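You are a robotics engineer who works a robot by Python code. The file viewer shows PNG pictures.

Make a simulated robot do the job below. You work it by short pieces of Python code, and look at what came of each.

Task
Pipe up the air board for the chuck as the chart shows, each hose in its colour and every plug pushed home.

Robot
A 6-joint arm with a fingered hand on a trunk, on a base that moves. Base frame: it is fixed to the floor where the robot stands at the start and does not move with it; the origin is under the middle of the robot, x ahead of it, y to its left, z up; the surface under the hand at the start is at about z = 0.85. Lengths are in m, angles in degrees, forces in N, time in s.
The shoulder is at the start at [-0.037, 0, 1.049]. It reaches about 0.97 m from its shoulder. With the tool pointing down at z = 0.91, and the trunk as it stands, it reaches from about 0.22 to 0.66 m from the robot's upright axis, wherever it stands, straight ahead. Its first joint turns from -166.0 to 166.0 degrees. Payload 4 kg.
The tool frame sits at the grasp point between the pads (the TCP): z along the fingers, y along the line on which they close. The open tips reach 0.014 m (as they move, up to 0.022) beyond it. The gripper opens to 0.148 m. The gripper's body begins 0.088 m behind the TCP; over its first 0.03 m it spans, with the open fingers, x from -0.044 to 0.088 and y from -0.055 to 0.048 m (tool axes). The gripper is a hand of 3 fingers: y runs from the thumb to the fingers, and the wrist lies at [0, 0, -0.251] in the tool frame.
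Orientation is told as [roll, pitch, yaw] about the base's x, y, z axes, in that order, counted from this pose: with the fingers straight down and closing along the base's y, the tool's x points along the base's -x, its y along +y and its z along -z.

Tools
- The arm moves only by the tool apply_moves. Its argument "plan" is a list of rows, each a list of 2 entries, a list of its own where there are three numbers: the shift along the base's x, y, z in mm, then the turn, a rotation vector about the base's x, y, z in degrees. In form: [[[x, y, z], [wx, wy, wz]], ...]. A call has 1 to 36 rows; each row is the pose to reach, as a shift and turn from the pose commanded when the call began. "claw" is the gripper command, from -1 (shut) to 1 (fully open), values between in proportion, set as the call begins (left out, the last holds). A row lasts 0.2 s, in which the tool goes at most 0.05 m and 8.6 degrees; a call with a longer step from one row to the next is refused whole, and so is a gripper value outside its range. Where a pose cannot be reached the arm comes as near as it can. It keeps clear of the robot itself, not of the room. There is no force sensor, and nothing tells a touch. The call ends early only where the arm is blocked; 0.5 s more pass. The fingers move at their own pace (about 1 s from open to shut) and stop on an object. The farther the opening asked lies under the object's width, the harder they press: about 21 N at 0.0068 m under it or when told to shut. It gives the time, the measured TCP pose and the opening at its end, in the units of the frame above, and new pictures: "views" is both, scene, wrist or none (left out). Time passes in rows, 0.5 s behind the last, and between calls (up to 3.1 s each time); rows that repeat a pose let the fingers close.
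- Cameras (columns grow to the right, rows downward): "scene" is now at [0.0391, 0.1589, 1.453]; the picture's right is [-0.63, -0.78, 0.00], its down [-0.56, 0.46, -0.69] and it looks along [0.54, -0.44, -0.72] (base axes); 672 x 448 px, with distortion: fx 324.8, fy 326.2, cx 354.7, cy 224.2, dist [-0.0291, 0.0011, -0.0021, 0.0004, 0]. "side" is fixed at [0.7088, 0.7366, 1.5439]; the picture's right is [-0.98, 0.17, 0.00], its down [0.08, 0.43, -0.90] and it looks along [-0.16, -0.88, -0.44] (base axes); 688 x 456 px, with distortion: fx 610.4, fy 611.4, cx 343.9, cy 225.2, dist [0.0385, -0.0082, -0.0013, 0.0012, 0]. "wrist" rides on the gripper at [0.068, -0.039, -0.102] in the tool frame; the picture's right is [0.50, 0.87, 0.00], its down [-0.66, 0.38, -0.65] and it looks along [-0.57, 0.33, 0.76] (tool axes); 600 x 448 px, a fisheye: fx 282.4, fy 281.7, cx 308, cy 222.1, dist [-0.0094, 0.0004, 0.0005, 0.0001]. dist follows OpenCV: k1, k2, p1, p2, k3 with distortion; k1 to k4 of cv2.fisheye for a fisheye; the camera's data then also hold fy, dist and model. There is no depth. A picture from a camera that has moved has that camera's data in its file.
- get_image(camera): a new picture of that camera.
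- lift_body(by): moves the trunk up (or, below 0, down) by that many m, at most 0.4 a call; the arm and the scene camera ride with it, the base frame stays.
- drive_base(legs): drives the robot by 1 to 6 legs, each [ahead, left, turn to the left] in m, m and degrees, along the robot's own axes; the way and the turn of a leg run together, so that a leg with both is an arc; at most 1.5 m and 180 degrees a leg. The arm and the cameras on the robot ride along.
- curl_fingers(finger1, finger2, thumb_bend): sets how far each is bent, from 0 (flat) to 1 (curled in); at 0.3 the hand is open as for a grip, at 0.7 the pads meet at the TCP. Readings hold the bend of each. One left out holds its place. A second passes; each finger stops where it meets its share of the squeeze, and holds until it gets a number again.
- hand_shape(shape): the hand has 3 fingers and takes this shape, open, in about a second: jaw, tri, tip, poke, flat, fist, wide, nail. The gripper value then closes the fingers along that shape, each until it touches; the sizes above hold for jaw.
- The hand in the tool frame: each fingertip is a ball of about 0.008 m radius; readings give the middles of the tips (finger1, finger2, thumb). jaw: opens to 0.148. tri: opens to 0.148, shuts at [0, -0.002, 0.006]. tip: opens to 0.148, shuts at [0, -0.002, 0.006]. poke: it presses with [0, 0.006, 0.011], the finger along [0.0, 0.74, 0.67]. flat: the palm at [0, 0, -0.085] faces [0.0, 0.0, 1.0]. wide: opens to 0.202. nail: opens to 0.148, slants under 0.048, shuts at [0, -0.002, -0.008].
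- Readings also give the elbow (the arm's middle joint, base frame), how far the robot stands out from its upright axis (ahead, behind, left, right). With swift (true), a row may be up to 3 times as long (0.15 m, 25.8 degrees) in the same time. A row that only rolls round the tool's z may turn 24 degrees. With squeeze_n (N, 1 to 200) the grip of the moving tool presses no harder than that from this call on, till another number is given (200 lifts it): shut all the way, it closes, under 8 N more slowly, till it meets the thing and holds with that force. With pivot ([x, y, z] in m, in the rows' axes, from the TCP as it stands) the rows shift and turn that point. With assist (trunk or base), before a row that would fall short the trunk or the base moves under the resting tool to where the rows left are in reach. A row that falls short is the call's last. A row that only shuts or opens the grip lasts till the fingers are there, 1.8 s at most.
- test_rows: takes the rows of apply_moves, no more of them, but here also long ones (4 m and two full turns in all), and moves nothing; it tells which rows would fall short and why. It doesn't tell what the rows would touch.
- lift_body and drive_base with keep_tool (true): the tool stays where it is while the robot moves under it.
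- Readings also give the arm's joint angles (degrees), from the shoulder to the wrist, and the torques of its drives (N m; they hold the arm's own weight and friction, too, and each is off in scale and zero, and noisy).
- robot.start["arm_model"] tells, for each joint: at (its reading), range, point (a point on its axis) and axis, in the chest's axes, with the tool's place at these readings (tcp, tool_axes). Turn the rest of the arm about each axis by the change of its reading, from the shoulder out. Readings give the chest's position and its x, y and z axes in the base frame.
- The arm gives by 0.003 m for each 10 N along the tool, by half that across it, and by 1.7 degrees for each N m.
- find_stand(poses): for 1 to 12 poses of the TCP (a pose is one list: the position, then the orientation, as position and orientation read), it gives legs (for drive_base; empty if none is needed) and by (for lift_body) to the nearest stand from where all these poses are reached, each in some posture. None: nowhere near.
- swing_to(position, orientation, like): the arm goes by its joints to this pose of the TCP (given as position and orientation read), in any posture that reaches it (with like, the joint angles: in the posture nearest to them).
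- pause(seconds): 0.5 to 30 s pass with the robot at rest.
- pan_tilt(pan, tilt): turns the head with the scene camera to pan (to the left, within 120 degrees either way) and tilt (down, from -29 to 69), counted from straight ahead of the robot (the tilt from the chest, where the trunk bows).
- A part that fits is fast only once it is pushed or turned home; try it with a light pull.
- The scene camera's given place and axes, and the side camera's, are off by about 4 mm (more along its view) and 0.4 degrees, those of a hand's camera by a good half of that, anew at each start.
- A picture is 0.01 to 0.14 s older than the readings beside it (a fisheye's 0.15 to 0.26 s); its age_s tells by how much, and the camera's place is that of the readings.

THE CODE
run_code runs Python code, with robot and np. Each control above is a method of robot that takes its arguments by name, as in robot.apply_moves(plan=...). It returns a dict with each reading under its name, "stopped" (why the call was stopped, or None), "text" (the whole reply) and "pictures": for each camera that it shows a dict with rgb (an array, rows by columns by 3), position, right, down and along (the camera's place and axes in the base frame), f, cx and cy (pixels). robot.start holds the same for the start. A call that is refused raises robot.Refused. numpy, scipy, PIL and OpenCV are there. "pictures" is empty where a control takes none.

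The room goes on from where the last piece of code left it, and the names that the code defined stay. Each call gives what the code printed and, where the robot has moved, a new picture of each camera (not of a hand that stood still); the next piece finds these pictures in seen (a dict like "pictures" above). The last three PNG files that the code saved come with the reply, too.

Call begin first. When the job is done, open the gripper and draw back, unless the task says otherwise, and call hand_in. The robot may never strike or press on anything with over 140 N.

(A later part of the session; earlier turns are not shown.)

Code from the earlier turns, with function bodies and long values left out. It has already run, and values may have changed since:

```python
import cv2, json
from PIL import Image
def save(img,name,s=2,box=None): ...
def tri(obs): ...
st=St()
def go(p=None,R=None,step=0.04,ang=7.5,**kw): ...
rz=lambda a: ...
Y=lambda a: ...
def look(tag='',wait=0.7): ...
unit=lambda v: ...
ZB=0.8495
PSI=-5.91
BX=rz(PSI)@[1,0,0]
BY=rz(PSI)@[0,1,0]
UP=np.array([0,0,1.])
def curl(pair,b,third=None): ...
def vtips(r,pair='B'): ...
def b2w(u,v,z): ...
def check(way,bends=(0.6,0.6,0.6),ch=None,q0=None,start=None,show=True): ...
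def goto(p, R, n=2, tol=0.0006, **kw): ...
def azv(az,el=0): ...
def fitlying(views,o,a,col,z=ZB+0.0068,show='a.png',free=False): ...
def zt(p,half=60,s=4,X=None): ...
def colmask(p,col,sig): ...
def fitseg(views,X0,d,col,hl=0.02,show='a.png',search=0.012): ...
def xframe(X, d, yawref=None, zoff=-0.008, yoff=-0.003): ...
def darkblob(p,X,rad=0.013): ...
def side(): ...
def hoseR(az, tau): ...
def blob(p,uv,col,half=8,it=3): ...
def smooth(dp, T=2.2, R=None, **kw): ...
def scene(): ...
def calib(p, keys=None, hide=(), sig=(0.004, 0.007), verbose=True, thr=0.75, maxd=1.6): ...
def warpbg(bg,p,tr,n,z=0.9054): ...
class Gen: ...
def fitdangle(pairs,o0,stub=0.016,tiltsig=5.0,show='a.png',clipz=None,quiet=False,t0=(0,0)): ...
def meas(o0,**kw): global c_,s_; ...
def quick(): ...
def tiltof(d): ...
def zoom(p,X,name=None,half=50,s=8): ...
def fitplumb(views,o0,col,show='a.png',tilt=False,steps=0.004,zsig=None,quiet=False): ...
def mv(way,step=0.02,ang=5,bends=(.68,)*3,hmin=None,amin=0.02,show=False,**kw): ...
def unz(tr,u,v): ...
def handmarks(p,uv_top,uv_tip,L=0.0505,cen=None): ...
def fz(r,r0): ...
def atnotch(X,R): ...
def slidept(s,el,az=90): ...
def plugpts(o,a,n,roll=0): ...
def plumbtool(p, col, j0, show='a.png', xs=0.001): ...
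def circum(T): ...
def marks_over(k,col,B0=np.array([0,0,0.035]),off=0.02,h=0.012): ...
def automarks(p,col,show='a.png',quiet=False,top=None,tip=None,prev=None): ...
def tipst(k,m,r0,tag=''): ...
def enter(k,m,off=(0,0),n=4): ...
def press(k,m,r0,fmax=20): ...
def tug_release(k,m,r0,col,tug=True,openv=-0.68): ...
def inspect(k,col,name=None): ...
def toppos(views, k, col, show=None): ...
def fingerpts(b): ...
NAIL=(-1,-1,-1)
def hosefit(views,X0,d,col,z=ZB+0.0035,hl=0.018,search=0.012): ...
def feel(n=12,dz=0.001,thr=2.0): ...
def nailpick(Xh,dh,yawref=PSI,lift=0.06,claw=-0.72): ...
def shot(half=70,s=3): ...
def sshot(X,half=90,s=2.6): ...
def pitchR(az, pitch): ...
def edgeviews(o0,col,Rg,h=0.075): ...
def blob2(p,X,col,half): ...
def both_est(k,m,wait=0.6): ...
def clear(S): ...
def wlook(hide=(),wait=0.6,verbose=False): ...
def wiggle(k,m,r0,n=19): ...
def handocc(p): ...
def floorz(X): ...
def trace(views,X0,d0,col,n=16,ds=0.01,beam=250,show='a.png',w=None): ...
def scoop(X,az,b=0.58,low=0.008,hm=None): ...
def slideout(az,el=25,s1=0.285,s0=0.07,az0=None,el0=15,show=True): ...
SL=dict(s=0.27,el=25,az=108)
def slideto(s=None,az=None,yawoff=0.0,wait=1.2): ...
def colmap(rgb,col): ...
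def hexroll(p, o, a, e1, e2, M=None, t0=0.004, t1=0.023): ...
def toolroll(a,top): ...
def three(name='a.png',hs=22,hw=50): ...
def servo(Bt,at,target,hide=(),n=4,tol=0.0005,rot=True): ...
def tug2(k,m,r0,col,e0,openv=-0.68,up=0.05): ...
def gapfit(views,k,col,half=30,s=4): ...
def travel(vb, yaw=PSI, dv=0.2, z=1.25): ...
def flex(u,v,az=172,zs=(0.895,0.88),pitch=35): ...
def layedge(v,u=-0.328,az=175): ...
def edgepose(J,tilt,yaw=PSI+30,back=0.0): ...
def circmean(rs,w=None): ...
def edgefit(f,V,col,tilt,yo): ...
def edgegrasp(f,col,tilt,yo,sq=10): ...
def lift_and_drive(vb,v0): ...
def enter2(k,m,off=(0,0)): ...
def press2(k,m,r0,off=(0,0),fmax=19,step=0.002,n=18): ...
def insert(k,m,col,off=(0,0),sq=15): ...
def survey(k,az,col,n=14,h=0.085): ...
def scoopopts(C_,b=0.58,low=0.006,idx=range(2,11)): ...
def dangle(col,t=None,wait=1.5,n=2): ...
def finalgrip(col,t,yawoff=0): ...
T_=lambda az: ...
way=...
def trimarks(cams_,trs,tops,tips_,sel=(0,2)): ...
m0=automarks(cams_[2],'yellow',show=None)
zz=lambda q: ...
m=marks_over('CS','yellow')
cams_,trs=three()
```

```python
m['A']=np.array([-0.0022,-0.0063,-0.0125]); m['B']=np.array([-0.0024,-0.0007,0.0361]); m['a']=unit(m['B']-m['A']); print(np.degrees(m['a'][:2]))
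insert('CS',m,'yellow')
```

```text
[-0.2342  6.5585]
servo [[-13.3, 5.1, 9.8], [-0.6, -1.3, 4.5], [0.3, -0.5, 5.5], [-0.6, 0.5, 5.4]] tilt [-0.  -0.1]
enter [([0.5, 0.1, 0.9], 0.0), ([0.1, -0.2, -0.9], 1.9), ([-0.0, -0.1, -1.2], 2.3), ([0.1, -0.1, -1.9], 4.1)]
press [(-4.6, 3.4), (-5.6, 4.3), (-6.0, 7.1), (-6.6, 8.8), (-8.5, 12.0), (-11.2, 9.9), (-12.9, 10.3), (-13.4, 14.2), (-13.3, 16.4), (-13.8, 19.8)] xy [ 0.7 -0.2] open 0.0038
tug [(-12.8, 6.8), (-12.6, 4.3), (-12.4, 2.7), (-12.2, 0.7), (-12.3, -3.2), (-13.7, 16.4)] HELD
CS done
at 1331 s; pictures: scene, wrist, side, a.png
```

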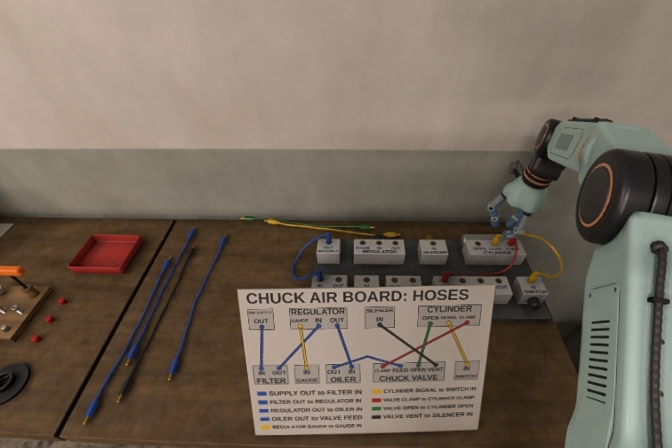

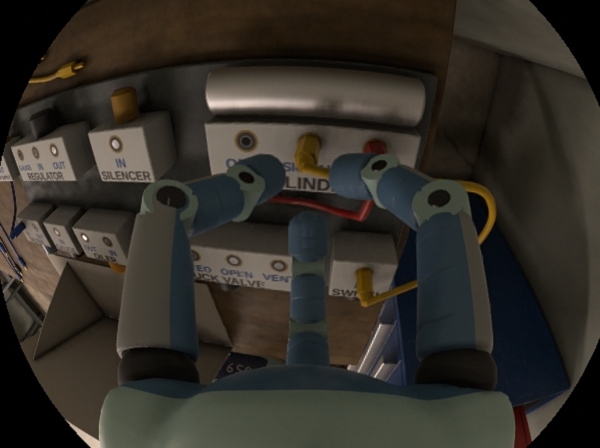

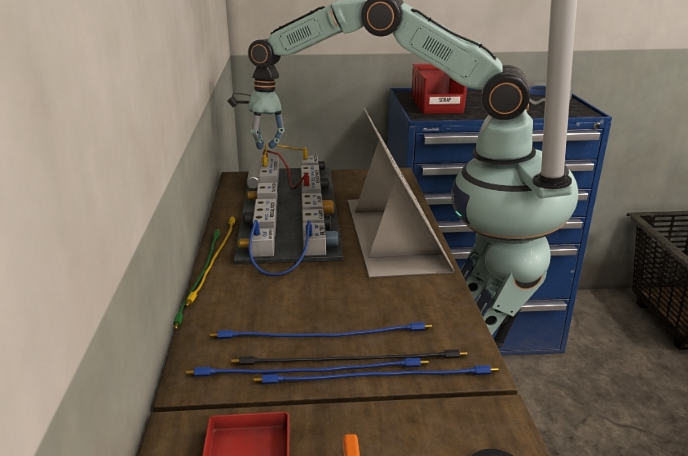

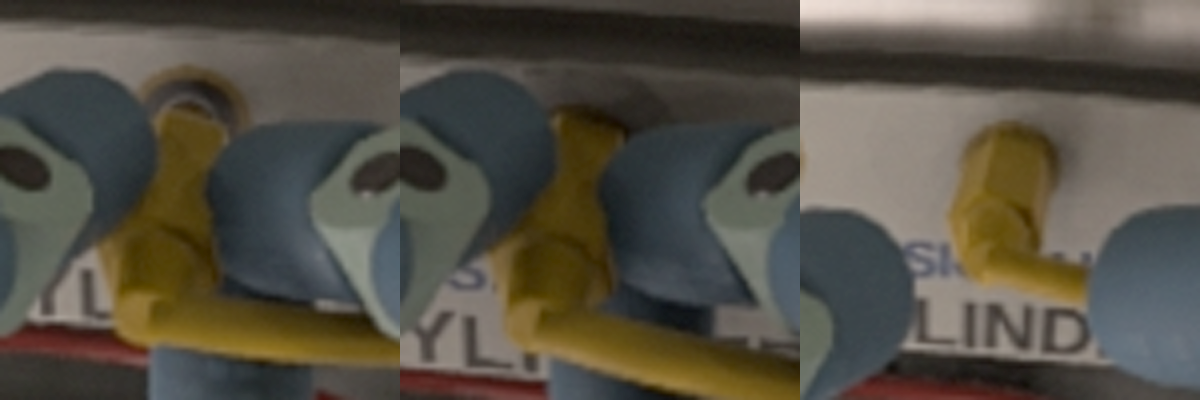

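```python
go(claw=-0.6,quiet=True)
mv([(st.p+[0,0,0.04],T_(62))],bends=(.6,)*3)
travel(-0.06,dv=0.25)
def nailpick(Xh,dh,yawref=PSI,lift=0.06,claw=-0.72,sq=6):
    go(claw=claw,quiet=True)
    p_,R_=xframe([Xh[0],Xh[1],ZB+0.0015],dh,yawref,zoff=0,yoff=-0.003)
    mv([(p_+[0,0,0.04],R_),(p_+[0,0,0.012],R_)],bends=NAIL,step=0.015); a=goto(p_+[0,0,0.005],R_,n=2,tol=0.001); feel(); ims=[zt(look(wait=0.5),60,3,X=st.p)]
    go(claw=-1,squeeze_n=5,quiet=True); robot.pause(seconds=0.5); go(st.p+[0,0,0.016],step=0.008,quiet=True)
    go(claw=-1,squeeze_n=sq,quiet=True); go(st.p+[0,0,lift-0.016],step=0.008,quiet=True); a=look(); ims.append(zt(a,60,3,X=st.p)); print(vtips(st.r,'A').tolist(),st.r['opening'])
    return np.hstack(ims)
def pickviews(u,v):
    robot.hand_shape(shape='nail'); go(claw=-0.72,quiet=True)
    mv([(b2w(u,v-0.03,1.12),Y(PSI)),(b2w(u+0.02,v+0.02,0.95),Y(PSI))],bends=NAIL,step=0.035,show=True); a1=look()
    mv([(b2w(u+0.015,v+0.005,0.91),Y(PSI))],bends=NAIL); a2=look(); return [a1,a2]
V=pickviews(-0.128,0.306)
Xh,dh,i0=hosefit(V,b2w(-0.128,0.306,0),BX,'blue')
im=nailpick(Xh,dh,lift=0.07); Image.fromarray(np.hstack([cv2.resize(i0,(360,360)),im])).save('a.png')
```

```text
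base [-0.5039 -0.0597] -4.5 tcp [-0.0682  0.1977  1.2492] [-30.2, 16.2, 0.0, 73.2, -3.1, 85.9, -58.9]
end [-42.  38.   0.  90.  -5.  48. -43.] e 0.0000 marg [122.  80.  54. 159.  33. 115.] min|J6| 48 jump 4 arm {} hand {}
hose b [-128.   306.4  853. ] score 146
feel steps 7 F 2.4 tcp z -0.1
[[9.9, 5.7, -7.0], [-7.3, 6.5, -7.7], [0.1, -10.9, -6.7]] 0.0019
at 1370 s; pictures: scene, wrist, side, a.png
```

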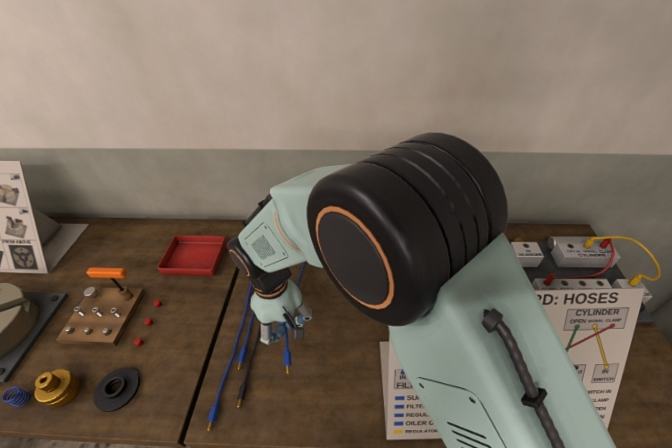

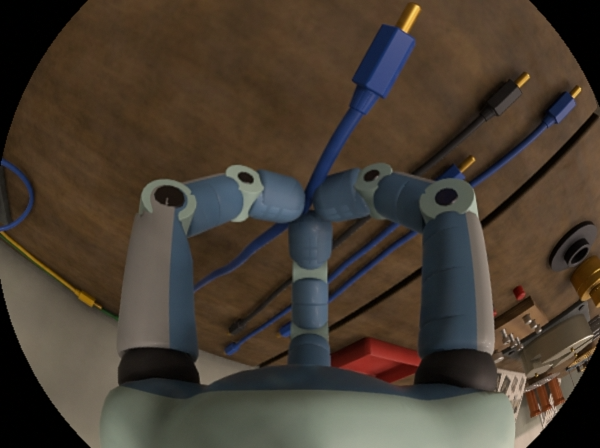

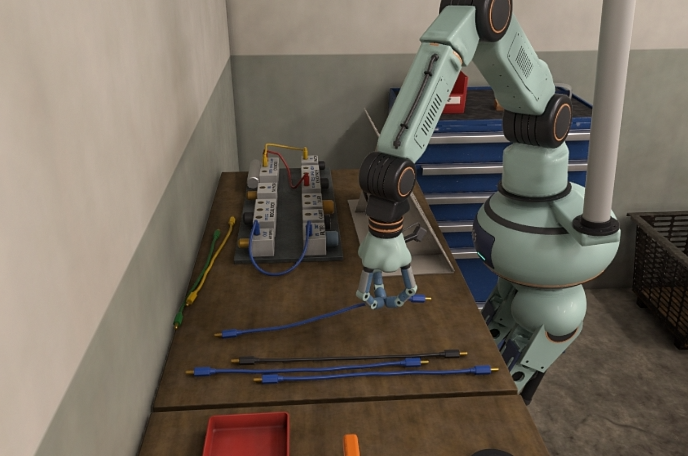

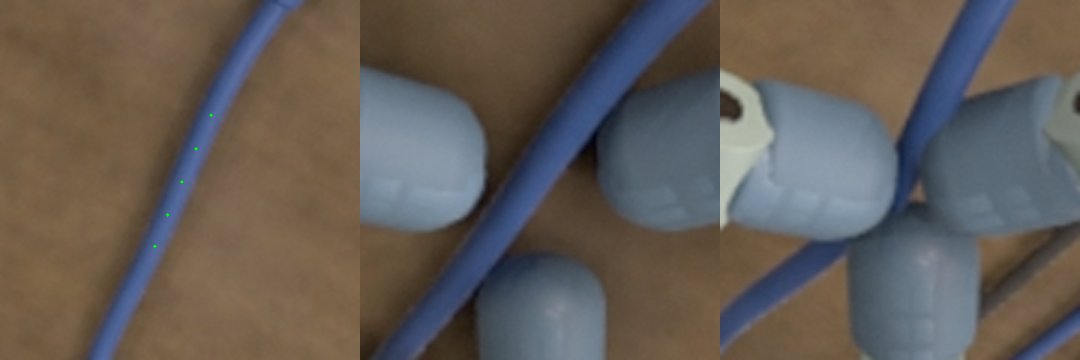

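```python
def pitchR(az,pitch,td=-30):
    x=azv(az+PSI,-pitch); z=unit(-UP+x*x[2]); M=np.stack([x,np.cross(z,x),z],1); return M@rz(-td)
def flex(u,v,az=180,zs=(0.895,0.884),pitch=48,td=-15):
    Rp=pitchR(az,pitch,td); ims=[]
    mv([(b2w(u,v,0.945),Rp)],bends=NAIL,step=0.015,ang=6,show=True)
    for z in zs: 
        mv([(b2w(u,v,z),Rp)],bends=NAIL,step=0.01); a=look(wait=0.5); ims.append(a['rgb'][0:240,220:500])
    mv([(b2w(u,v,0.945),Rp)],bends=NAIL,step=0.01); a=look(wait=0.5); ims.append(a['rgb'][0:240,220:500])
    return np.hstack(ims)
im=flex(-0.18,0.29,az=165,td=-12); save(im,'a.png',1.3); print(vtips(st.r,'A').tolist())
```

```text
end [-66.  37.   0. 120. -81.  54.  75.] e 0.0000 marg [98. 81. 27. 83. 61. 97.] min|J6| 29 jump 17 arm {} hand {}
[[9.9, 5.7, -7.0], [-6.1, 5.9, -7.8], [-0.4, -10.1, -6.0]]
at 1378 s; pictures: scene, wrist, side, a.png
```

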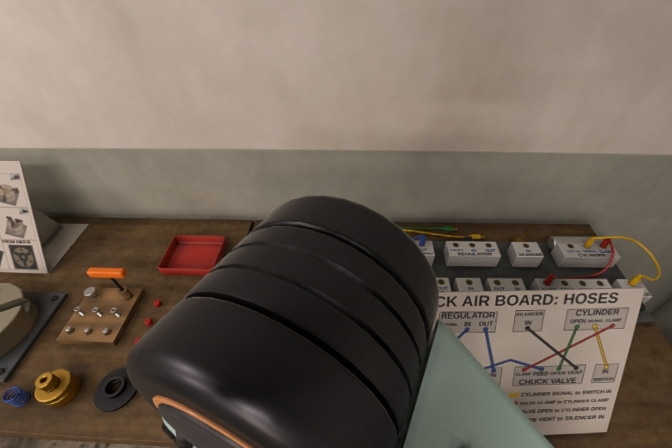

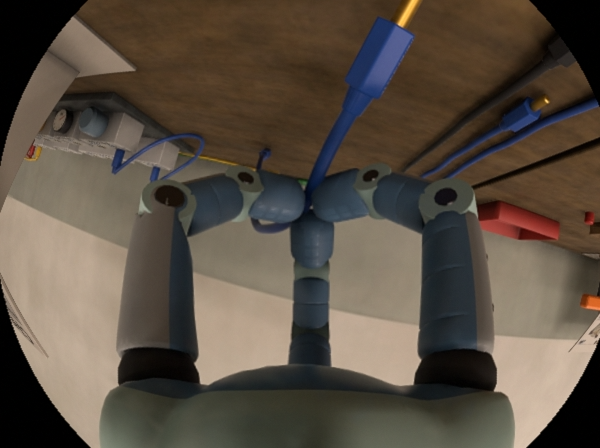

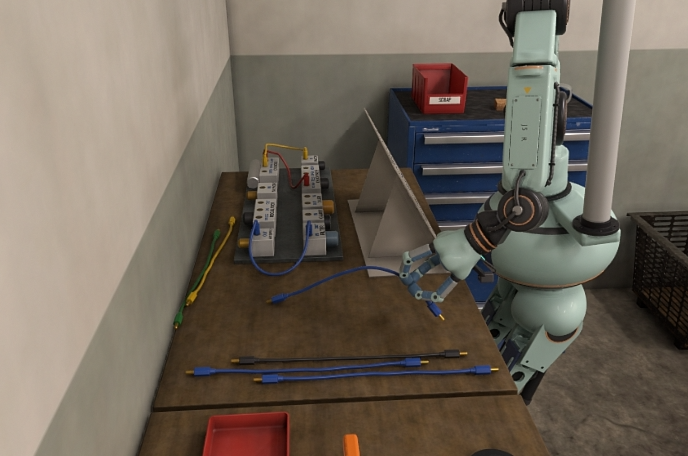

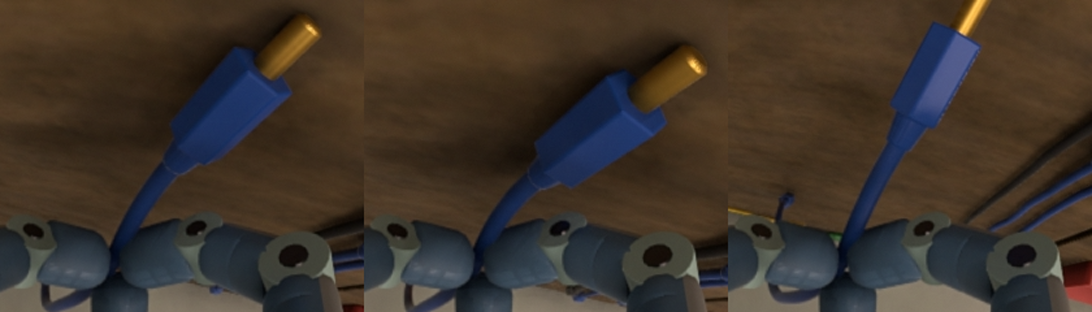

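```python
def flex2(u,v,az=165,pitch=58,td=-12,pts=((0.010,0.92),(0.022,0.905),(0.032,0.893))):
    Rp=pitchR(az,pitch,td); ims=[]; d=azv(az+PSI)
    mv([(b2w(u,v,0.955),Rp)],bends=NAIL,step=0.015,ang=6,show=True)
    for s,z in pts: 
        mv([(b2w(u,v,z)+s*d,Rp)],bends=NAIL,step=0.008,hmin={'bench':0.005}); a=look(wait=0.5); ims.append(a['rgb'][0:240,220:500])
    mv([(b2w(u,v,0.955),Rp)],bends=NAIL,step=0.01); a=look(wait=0.5); ims.append(a['rgb'][0:240,220:500])
    return np.hstack(ims)
im=flex2(-0.18,0.29); save(im,'a.png',1.2); print(vtips(st.r,'A').tolist())
```

```text
end [-70.  40.   0. 120. -85.  63.  82.] e 0.0000 marg [94. 78. 27. 79. 52. 90.] min|J6| 58 jump 5 arm {} hand {}
[[9.9, 5.7, -7.0], [-6.1, 5.9, -7.8], [0.2, -10.8, -7.8]]
at 1386 s; pictures: scene, wrist, side, a.png
```

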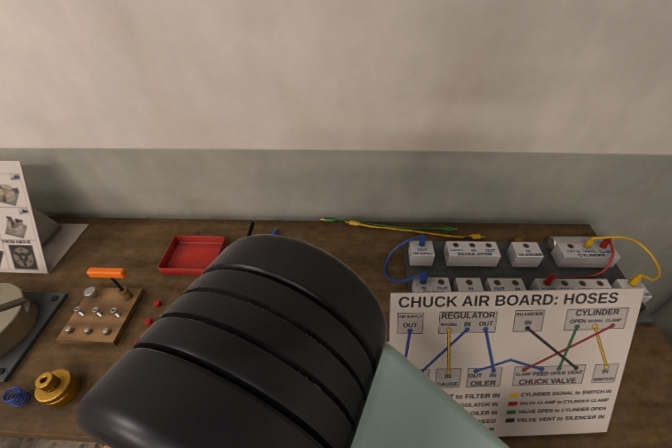

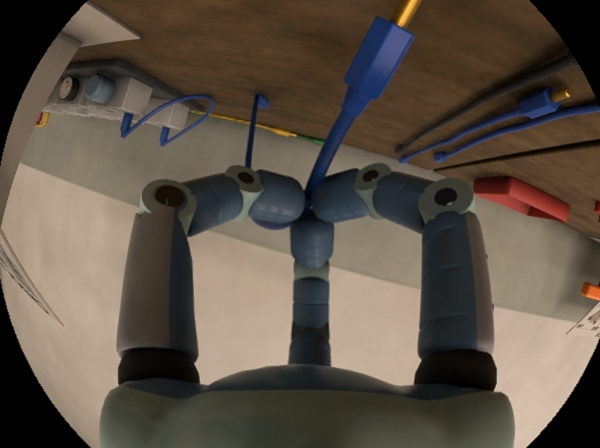

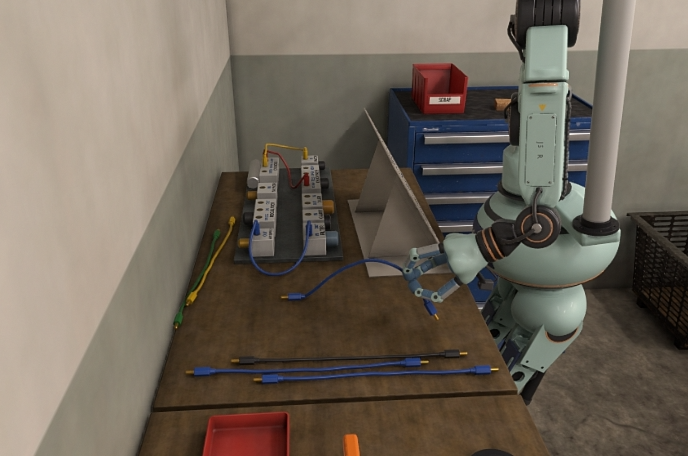

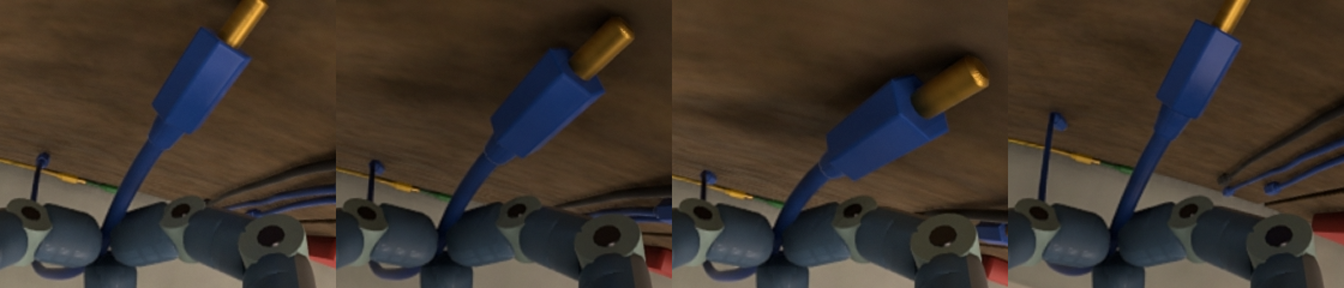

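```python
def laydown(u,v,az=175,pitch=15,td=-12,z=0.866):
    Rp=pitchR(az,pitch,td); ims=[]
    mv([(b2w(u,v,0.93),Rp)],bends=NAIL,step=0.015,ang=6)
    mv([(b2w(u,v,z),Rp)],bends=NAIL,step=0.01,show=True); a=look(wait=0.7); ims.append(a['rgb'][0:240,220:500]); ims.append(cv2.resize(sshot(st.p-0.04*BX,half=35,s=4),(280,240)))
    mv([(b2w(u,v,0.93),Rp)],bends=NAIL,step=0.01); a=look(wait=0.5); ims.append(a['rgb'][0:240,220:500])
    return np.hstack(ims)
im=laydown(-0.18,0.29,z=0.861); save(im,'a.png',1.4); print(vtips(st.r,'A').tolist())
```

```text
end [-50.  38.   0. 116. -52.  22.  26.] e 0.0000 marg [113.  80.  31. 112.  89. 146.] min|J6| 22 jump 5 arm {} hand {'bench': 7}
[[9.9, 5.7, -7.0], [-6.1, 5.9, -7.8], [-0.9, -9.8, -7.1]]
at 1394 s; pictures: scene, wrist, side, a.png
```

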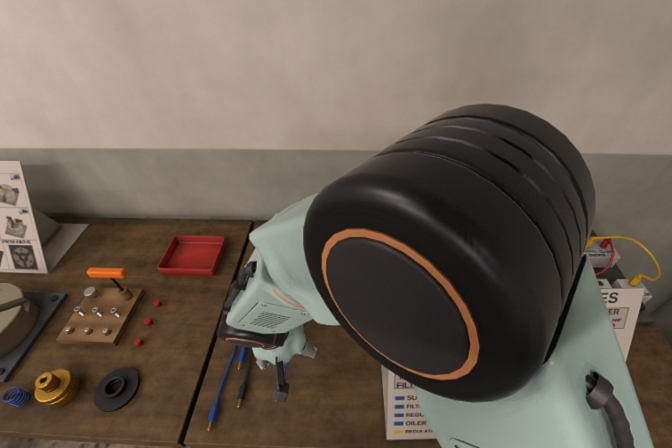

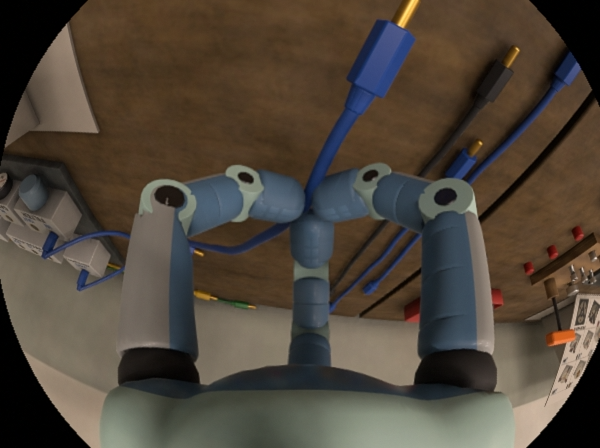

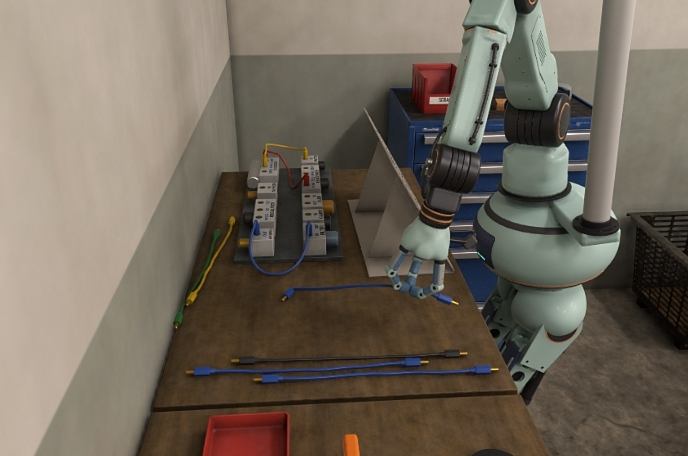

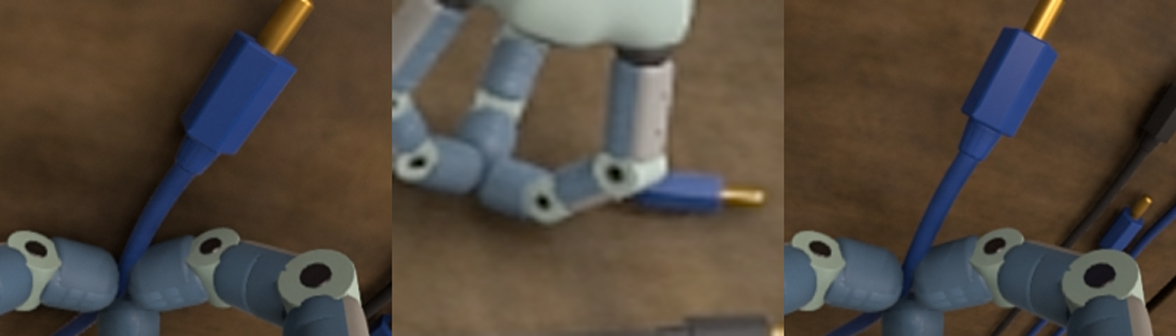

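```python
go(claw=-1,squeeze_n=10,quiet=True)
def flex3(u,v,az=165,pitch=60,td=-20,z=0.89,sw=0.025):
    Rp=pitchR(az,pitch,td); ims=[]; d=azv(az+PSI); lat=np.cross(UP,d); P0=b2w(u,v,z)+0.03*d
    mv([(b2w(u,v,0.955),Rp)],bends=NAIL,step=0.015,ang=6,show=True)
    for P_ in (P0,P0+sw*lat,P0-sw*lat): 
        mv([(P_,Rp)],bends=NAIL,step=0.012,hmin={'bench':0.004}); a=look(wait=0.5); ims.append(a['rgb'][0:240,220:500])
    mv([(b2w(u,v,0.955),Rp)],bends=NAIL,step=0.012); a=look(wait=0.5); ims.append(a['rgb'][0:240,220:500])
    return np.hstack(ims)
im=flex3(-0.18,0.28); save(im,'a.png',1.2); print(vtips(st.r,'A').tolist())
```

```text
end [-70.  41.   0. 122. -87.  65.  92.] e 0.0000 marg [94. 77. 24. 77. 50. 80.] min|J6| 29 jump 14 arm {} hand {}
[[8.8, 4.8, -7.8], [-6.1, 5.9, -7.8], [-0.9, -9.8, -7.1]]
at 1404 s; pictures: scene, wrist, side, a.png
```

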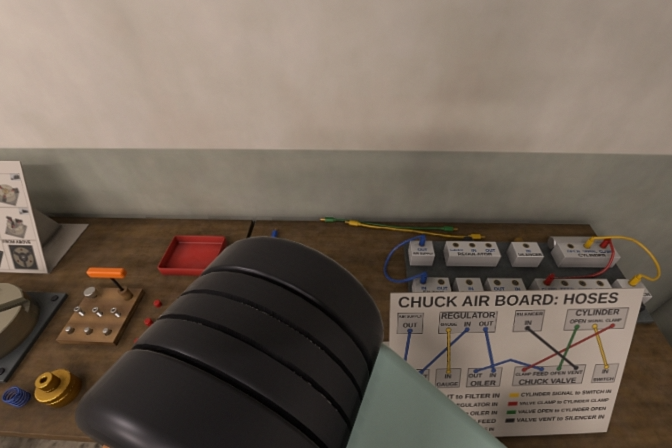

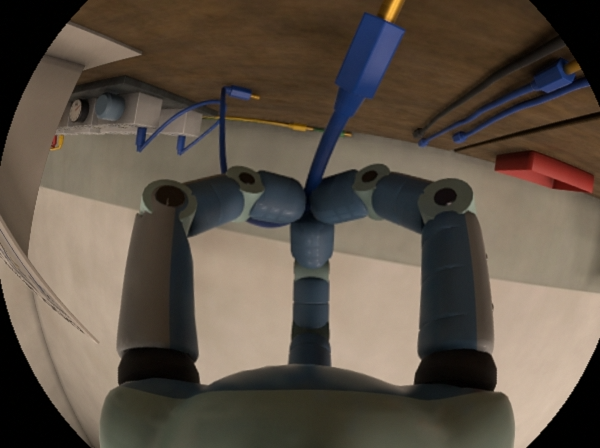

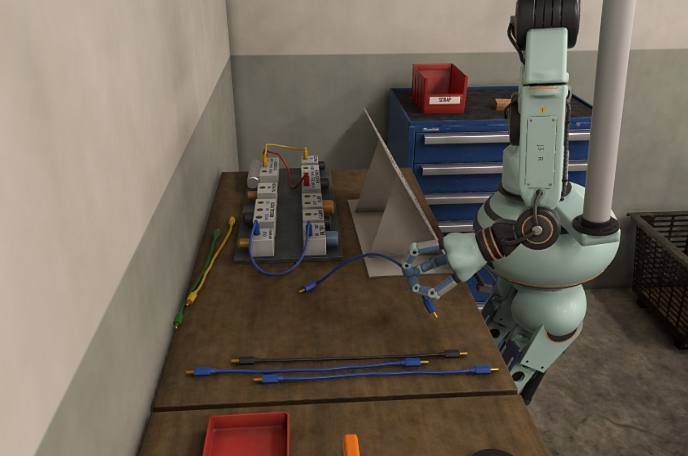

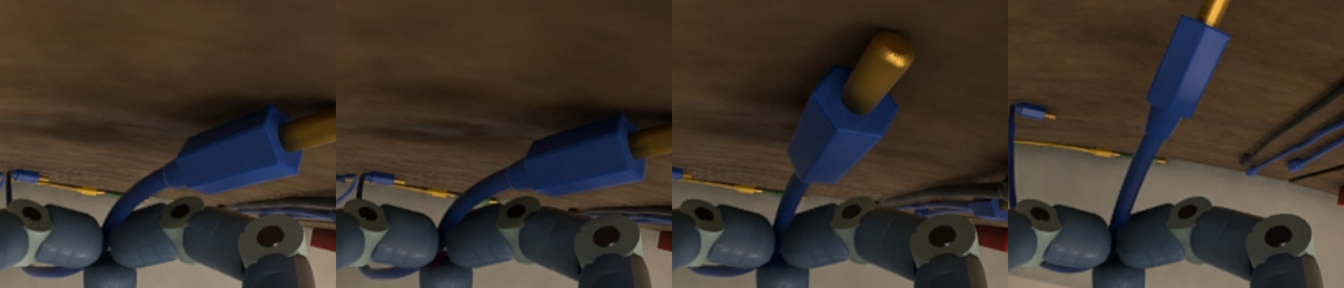

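```python
def tap(u,v,az=170,pitch=35,td=-18,z=0.882,n=2):
    Rp=pitchR(az,pitch,td); ims=[]
    mv([(b2w(u,v,0.97),Rp)],bends=NAIL,step=0.015,ang=6)
    check([(b2w(u,v,z),Rp)],bends=NAIL)
    for i in range(n):
        mv([(b2w(u,v,z),Rp)],bends=NAIL,step=0.048); a=look(wait=0.5); ims.append(a['rgb'][0:240,220:500])
        mv([(b2w(u,v,0.97),Rp)],bends=NAIL,step=0.048); a=look(wait=0.5); ims.append(a['rgb'][0:240,220:500])
    return np.hstack(ims)
im=tap(-0.18,0.28); save(im,'a.png',1.2); print(vtips(st.r,'A').tolist())
```

```text
end [-60.  39.   0. 122. -87.  38.  79.] e 0.0000 marg [104.  79.  24.  77.  76.  93.] min|J6| 38 jump 6 arm {} hand {'bench': 19}
[[8.8, 4.8, -7.8], [-6.1, 5.9, -7.8], [-0.9, -9.8, -7.1]]
at 1411 s; pictures: scene, wrist, side, a.png
```

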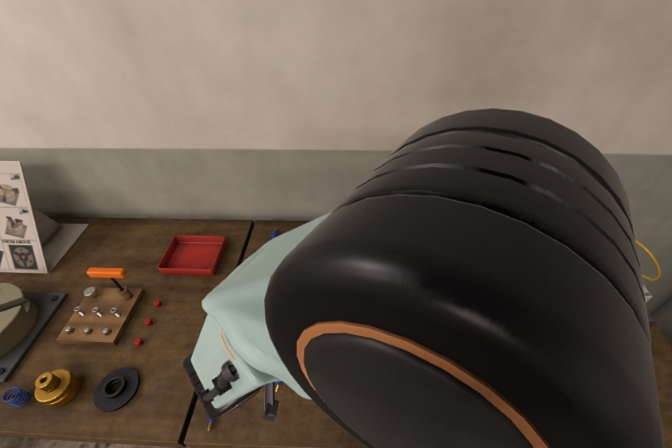

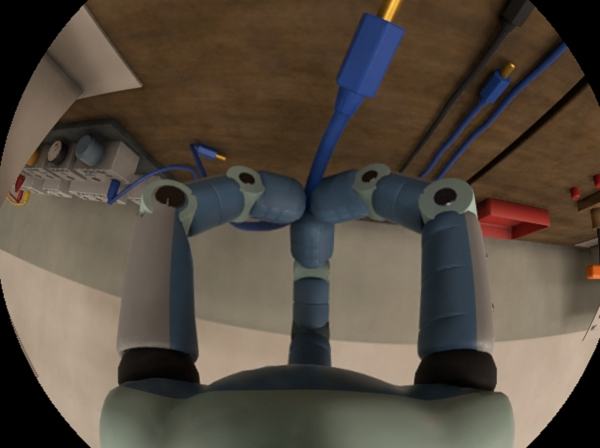

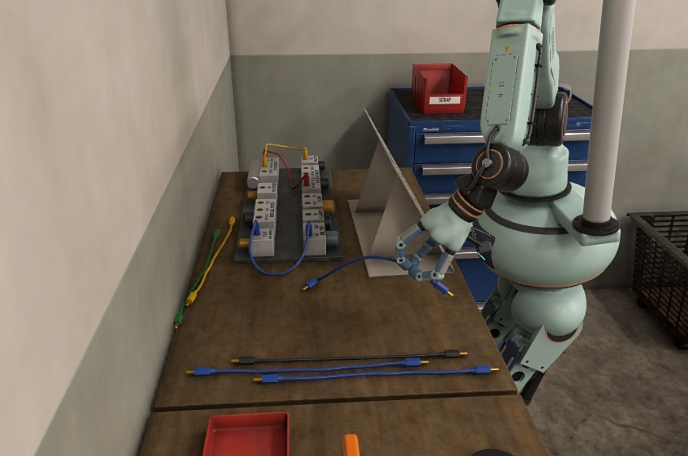

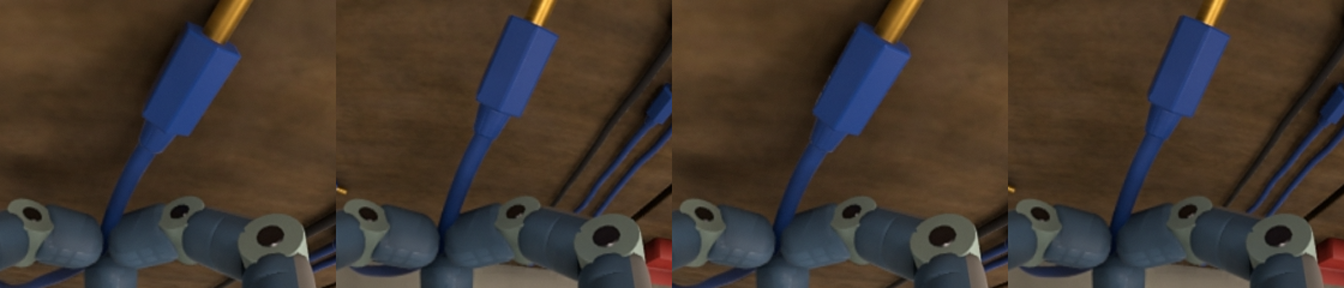

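```python
Rp=pitchR(165,60,-20); d_=azv(165+PSI); ims=[]
mv([(b2w(-0.18,0.28,0.955),Rp)],bends=NAIL,step=0.015,ang=6)
mv([(b2w(-0.18,0.28,0.888)+0.03*d_,Rp)],bends=NAIL,step=0.012,hmin={'bench':0.003},show=True)
for w_ in (0.5,6,12):
    a=look(wait=w_); ims.append(a['rgb'][60:220,280:480])
mv([(b2w(-0.18,0.28,0.955),Rp)],bends=NAIL,step=0.012); a=look(wait=0.5); ims.append(a['rgb'][0:160,260:460])
save(np.hstack(ims),'a.png',2)
```

```text
end [-73.  51.   0. 118. -87.  66. 100.] e 0.0000 marg [91. 67. 26. 77. 49. 72.] min|J6| 65 jump 4 arm {} hand {'bench': 4}
at 1435 s; pictures: scene, wrist, side, a.png
```

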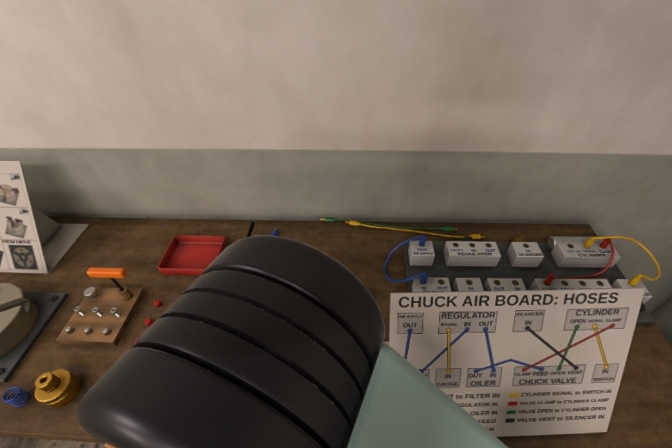

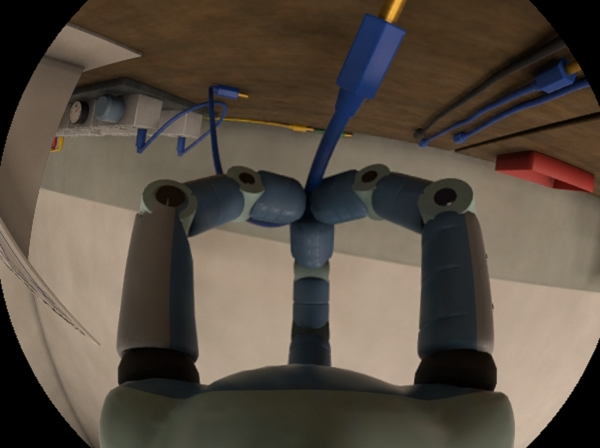

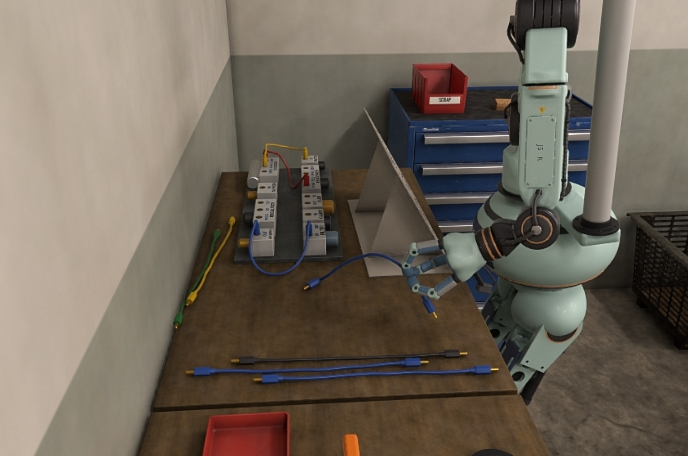

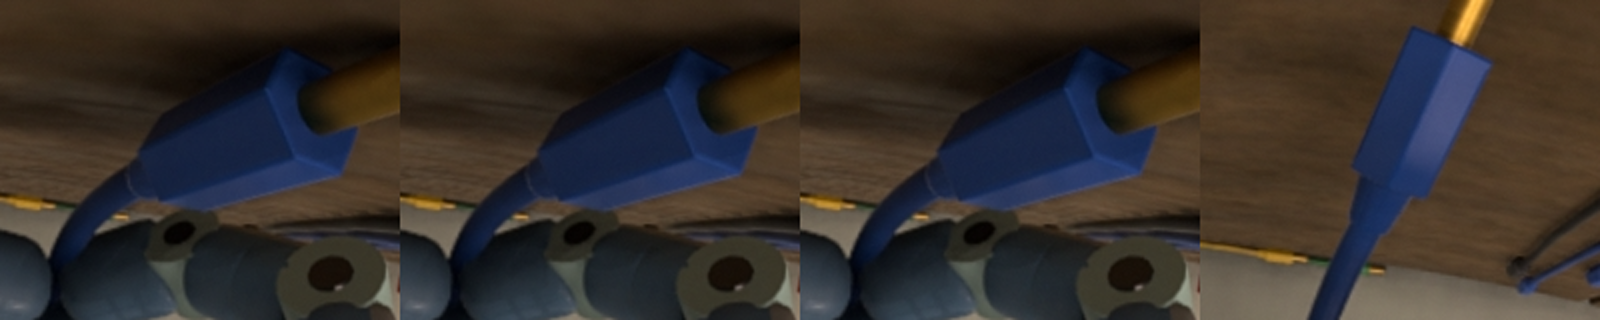

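```python
def putdown(u,v,az=178):
    Re=hoseR(az,0)
    mv([(b2w(u,v,0.93),Re),(b2w(u,v,0.857),Re)],bends=NAIL,step=0.012,ang=6); go(claw=-0.65,quiet=True); robot.pause(seconds=0.5); go(st.p+[0,0,0.05],step=0.012,quiet=True)
putdown(-0.17,0.27)
a1=look(); mv([(st.p+[0,0,0.02]-0.025*BY,st.R)],bends=NAIL); a2=look()
o,a_=fitlying([a1,a2],b2w(-0.252,0.268,0),-BX,'blue')
```

```text
plug o [ 0.3452 -0.1974  0.8563] b [-252.8  288.1  856.3] az 160.6 el 0.0 score 2219
at 1445 s; pictures: scene, wrist, side, a.png
```

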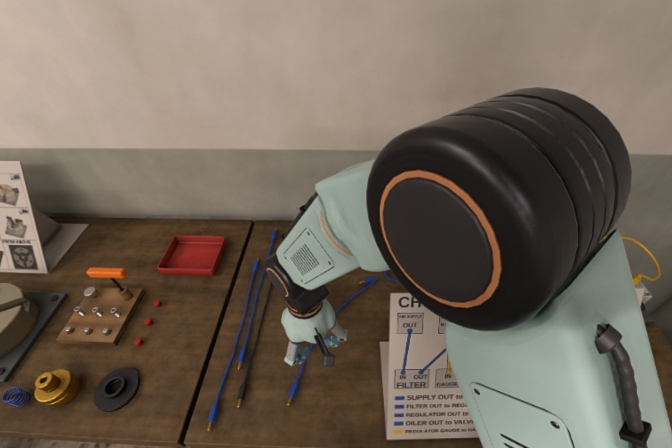

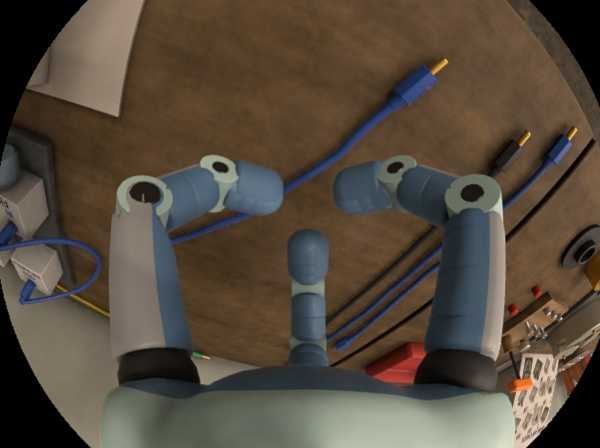

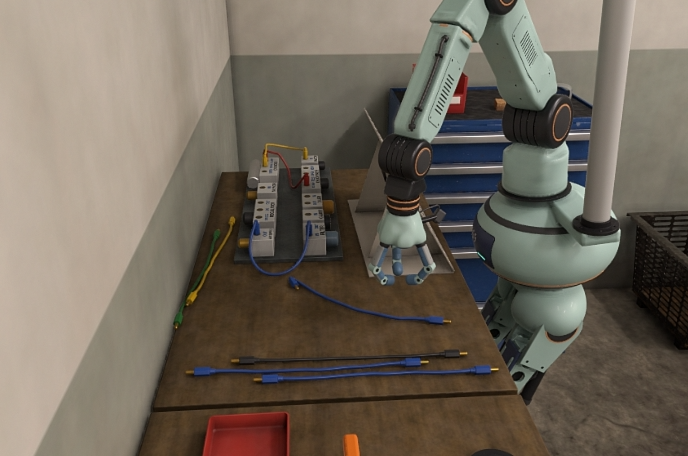

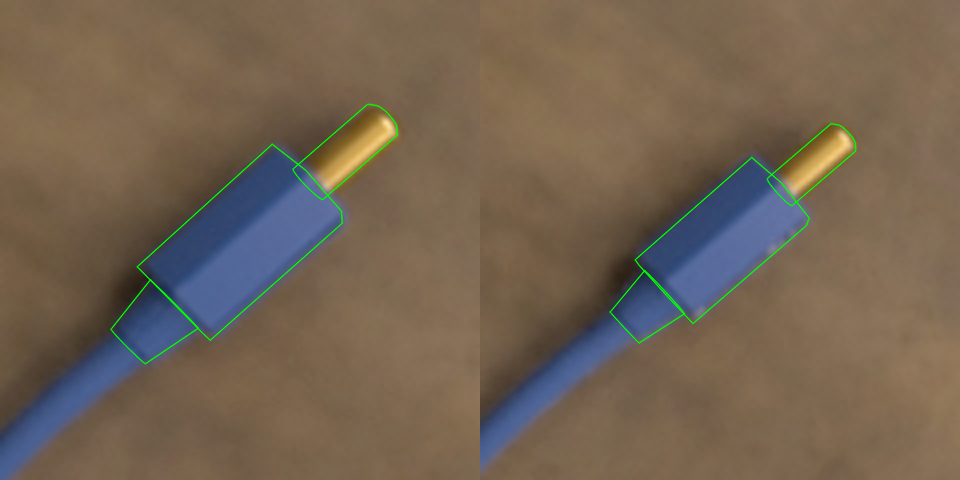

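```python
Xh,dh,i0=hosefit([a1,a2],o-0.055*a_,a_,'blue',hl=0.012,search=0.006)
im0=nailpick(Xh,dh,lift=0.06,sq=8)
Rp=pitchR(165,45,-18); ims=[look(wait=0.5)['rgb'][0:240,220:500]]
mv([(b2w(-0.18,0.28,0.93),Rp)],bends=NAIL,step=0.015,ang=6)
for z in (0.89,0.879):
    mv([(b2w(-0.18,0.28,z),Rp)],bends=NAIL,step=0.01,hmin={'bench':0.002}); ims.append(look(wait=0.5)['rgb'][0:240,220:500])
mv([(b2w(-0.18,0.28,0.93),Rp)],bends=NAIL,step=0.012); ims.append(look(wait=0.5)['rgb'][0:240,220:500])
save(np.hstack(ims),'a.png',1.2)
```

```text
hose b [-199.3  275.4  853. ] score 147
feel steps 6 F 2.1 tcp z 0.8
[[9.4, 8.0, -7.9], [-7.4, 6.0, -8.5], [0.5, -11.2, -7.2]] 0.0043
at 1470 s; pictures: scene, wrist, side, a.png
```

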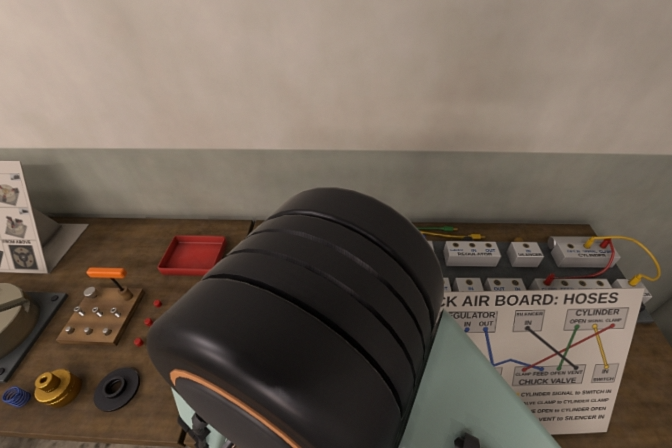

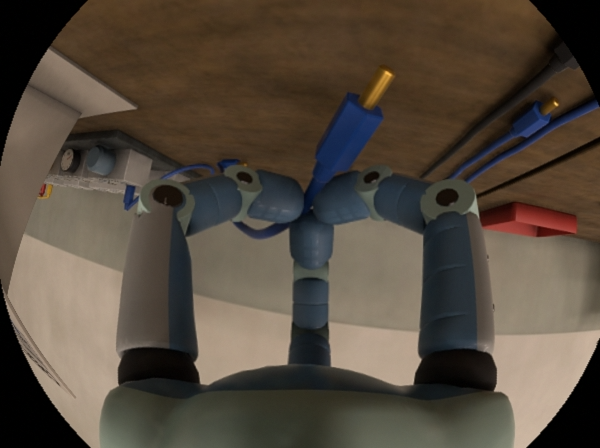

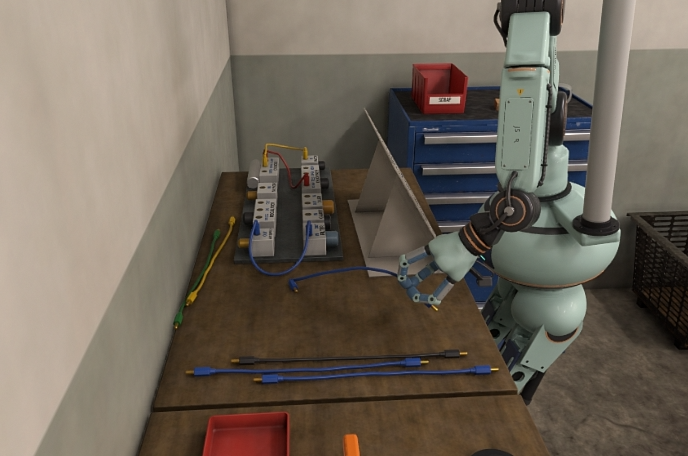

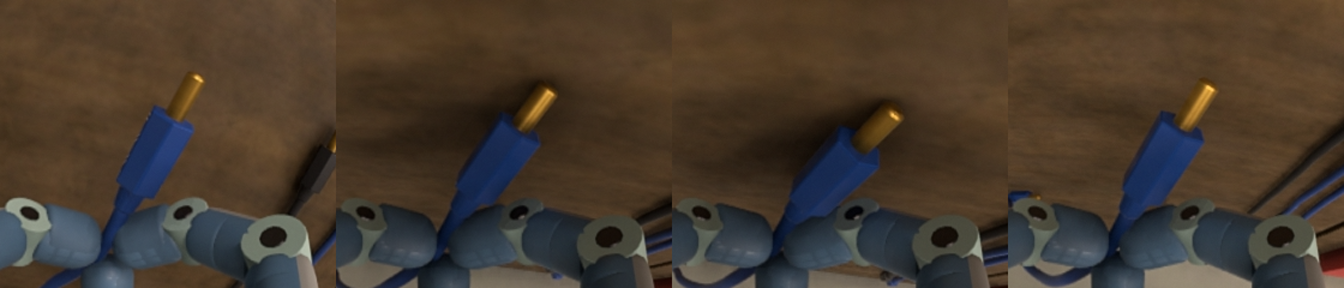

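```python
putdown(-0.19,0.27)
a1=look(); mv([(st.p+[0,0,0.02]-0.025*BY,st.R)],bends=NAIL); a2=look()
o,a_=fitlying([a1,a2],b2w(-0.243,0.275,0),-BX,'blue',show='b.png')
go(claw=-0.6,quiet=True)
p_,R_=xframe(np.r_[(o-0.013*a_)[:2],ZB+0.0015],a_,PSI,zoff=0,yoff=-0.004)
mv([(p_+[0,0,0.04],R_),(p_+[0,0,0.015],R_)],bends=NAIL,step=0.015); a=goto(p_+[0,0,0.005],R_,n=2,tol=0.001); feel(); ims=[zt(look(wait=0.5),70,3,X=st.p)]
go(claw=-1,squeeze_n=5,quiet=True); robot.pause(seconds=0.5); go(st.p+[0,0,0.016],step=0.008,quiet=True); go(claw=-1,squeeze_n=8,quiet=True); a=look(); ims.append(zt(a,70,3,X=st.p)); print(vtips(st.r,'A').tolist(),st.r['opening'])
go(st.p+[0,0,0.06],step=0.008,quiet=True); a=look(); ims.append(zt(a,70,3,X=st.p))
Image.fromarray(np.hstack(ims)).save('a.png')
```

```text
plug o [ 0.3529 -0.2073  0.8563] b [-244.1  279.1  856.3] az 157.4 el 0.0 score 2165
feel steps 6 F 2.7 tcp z 1.2
[[13.3, 7.9, -9.2], [-13.0, 7.1, -8.8], [0.3, -16.5, -9.1]] 0.018
at 1497 s; pictures: scene, wrist, side, b.png, a.png
```

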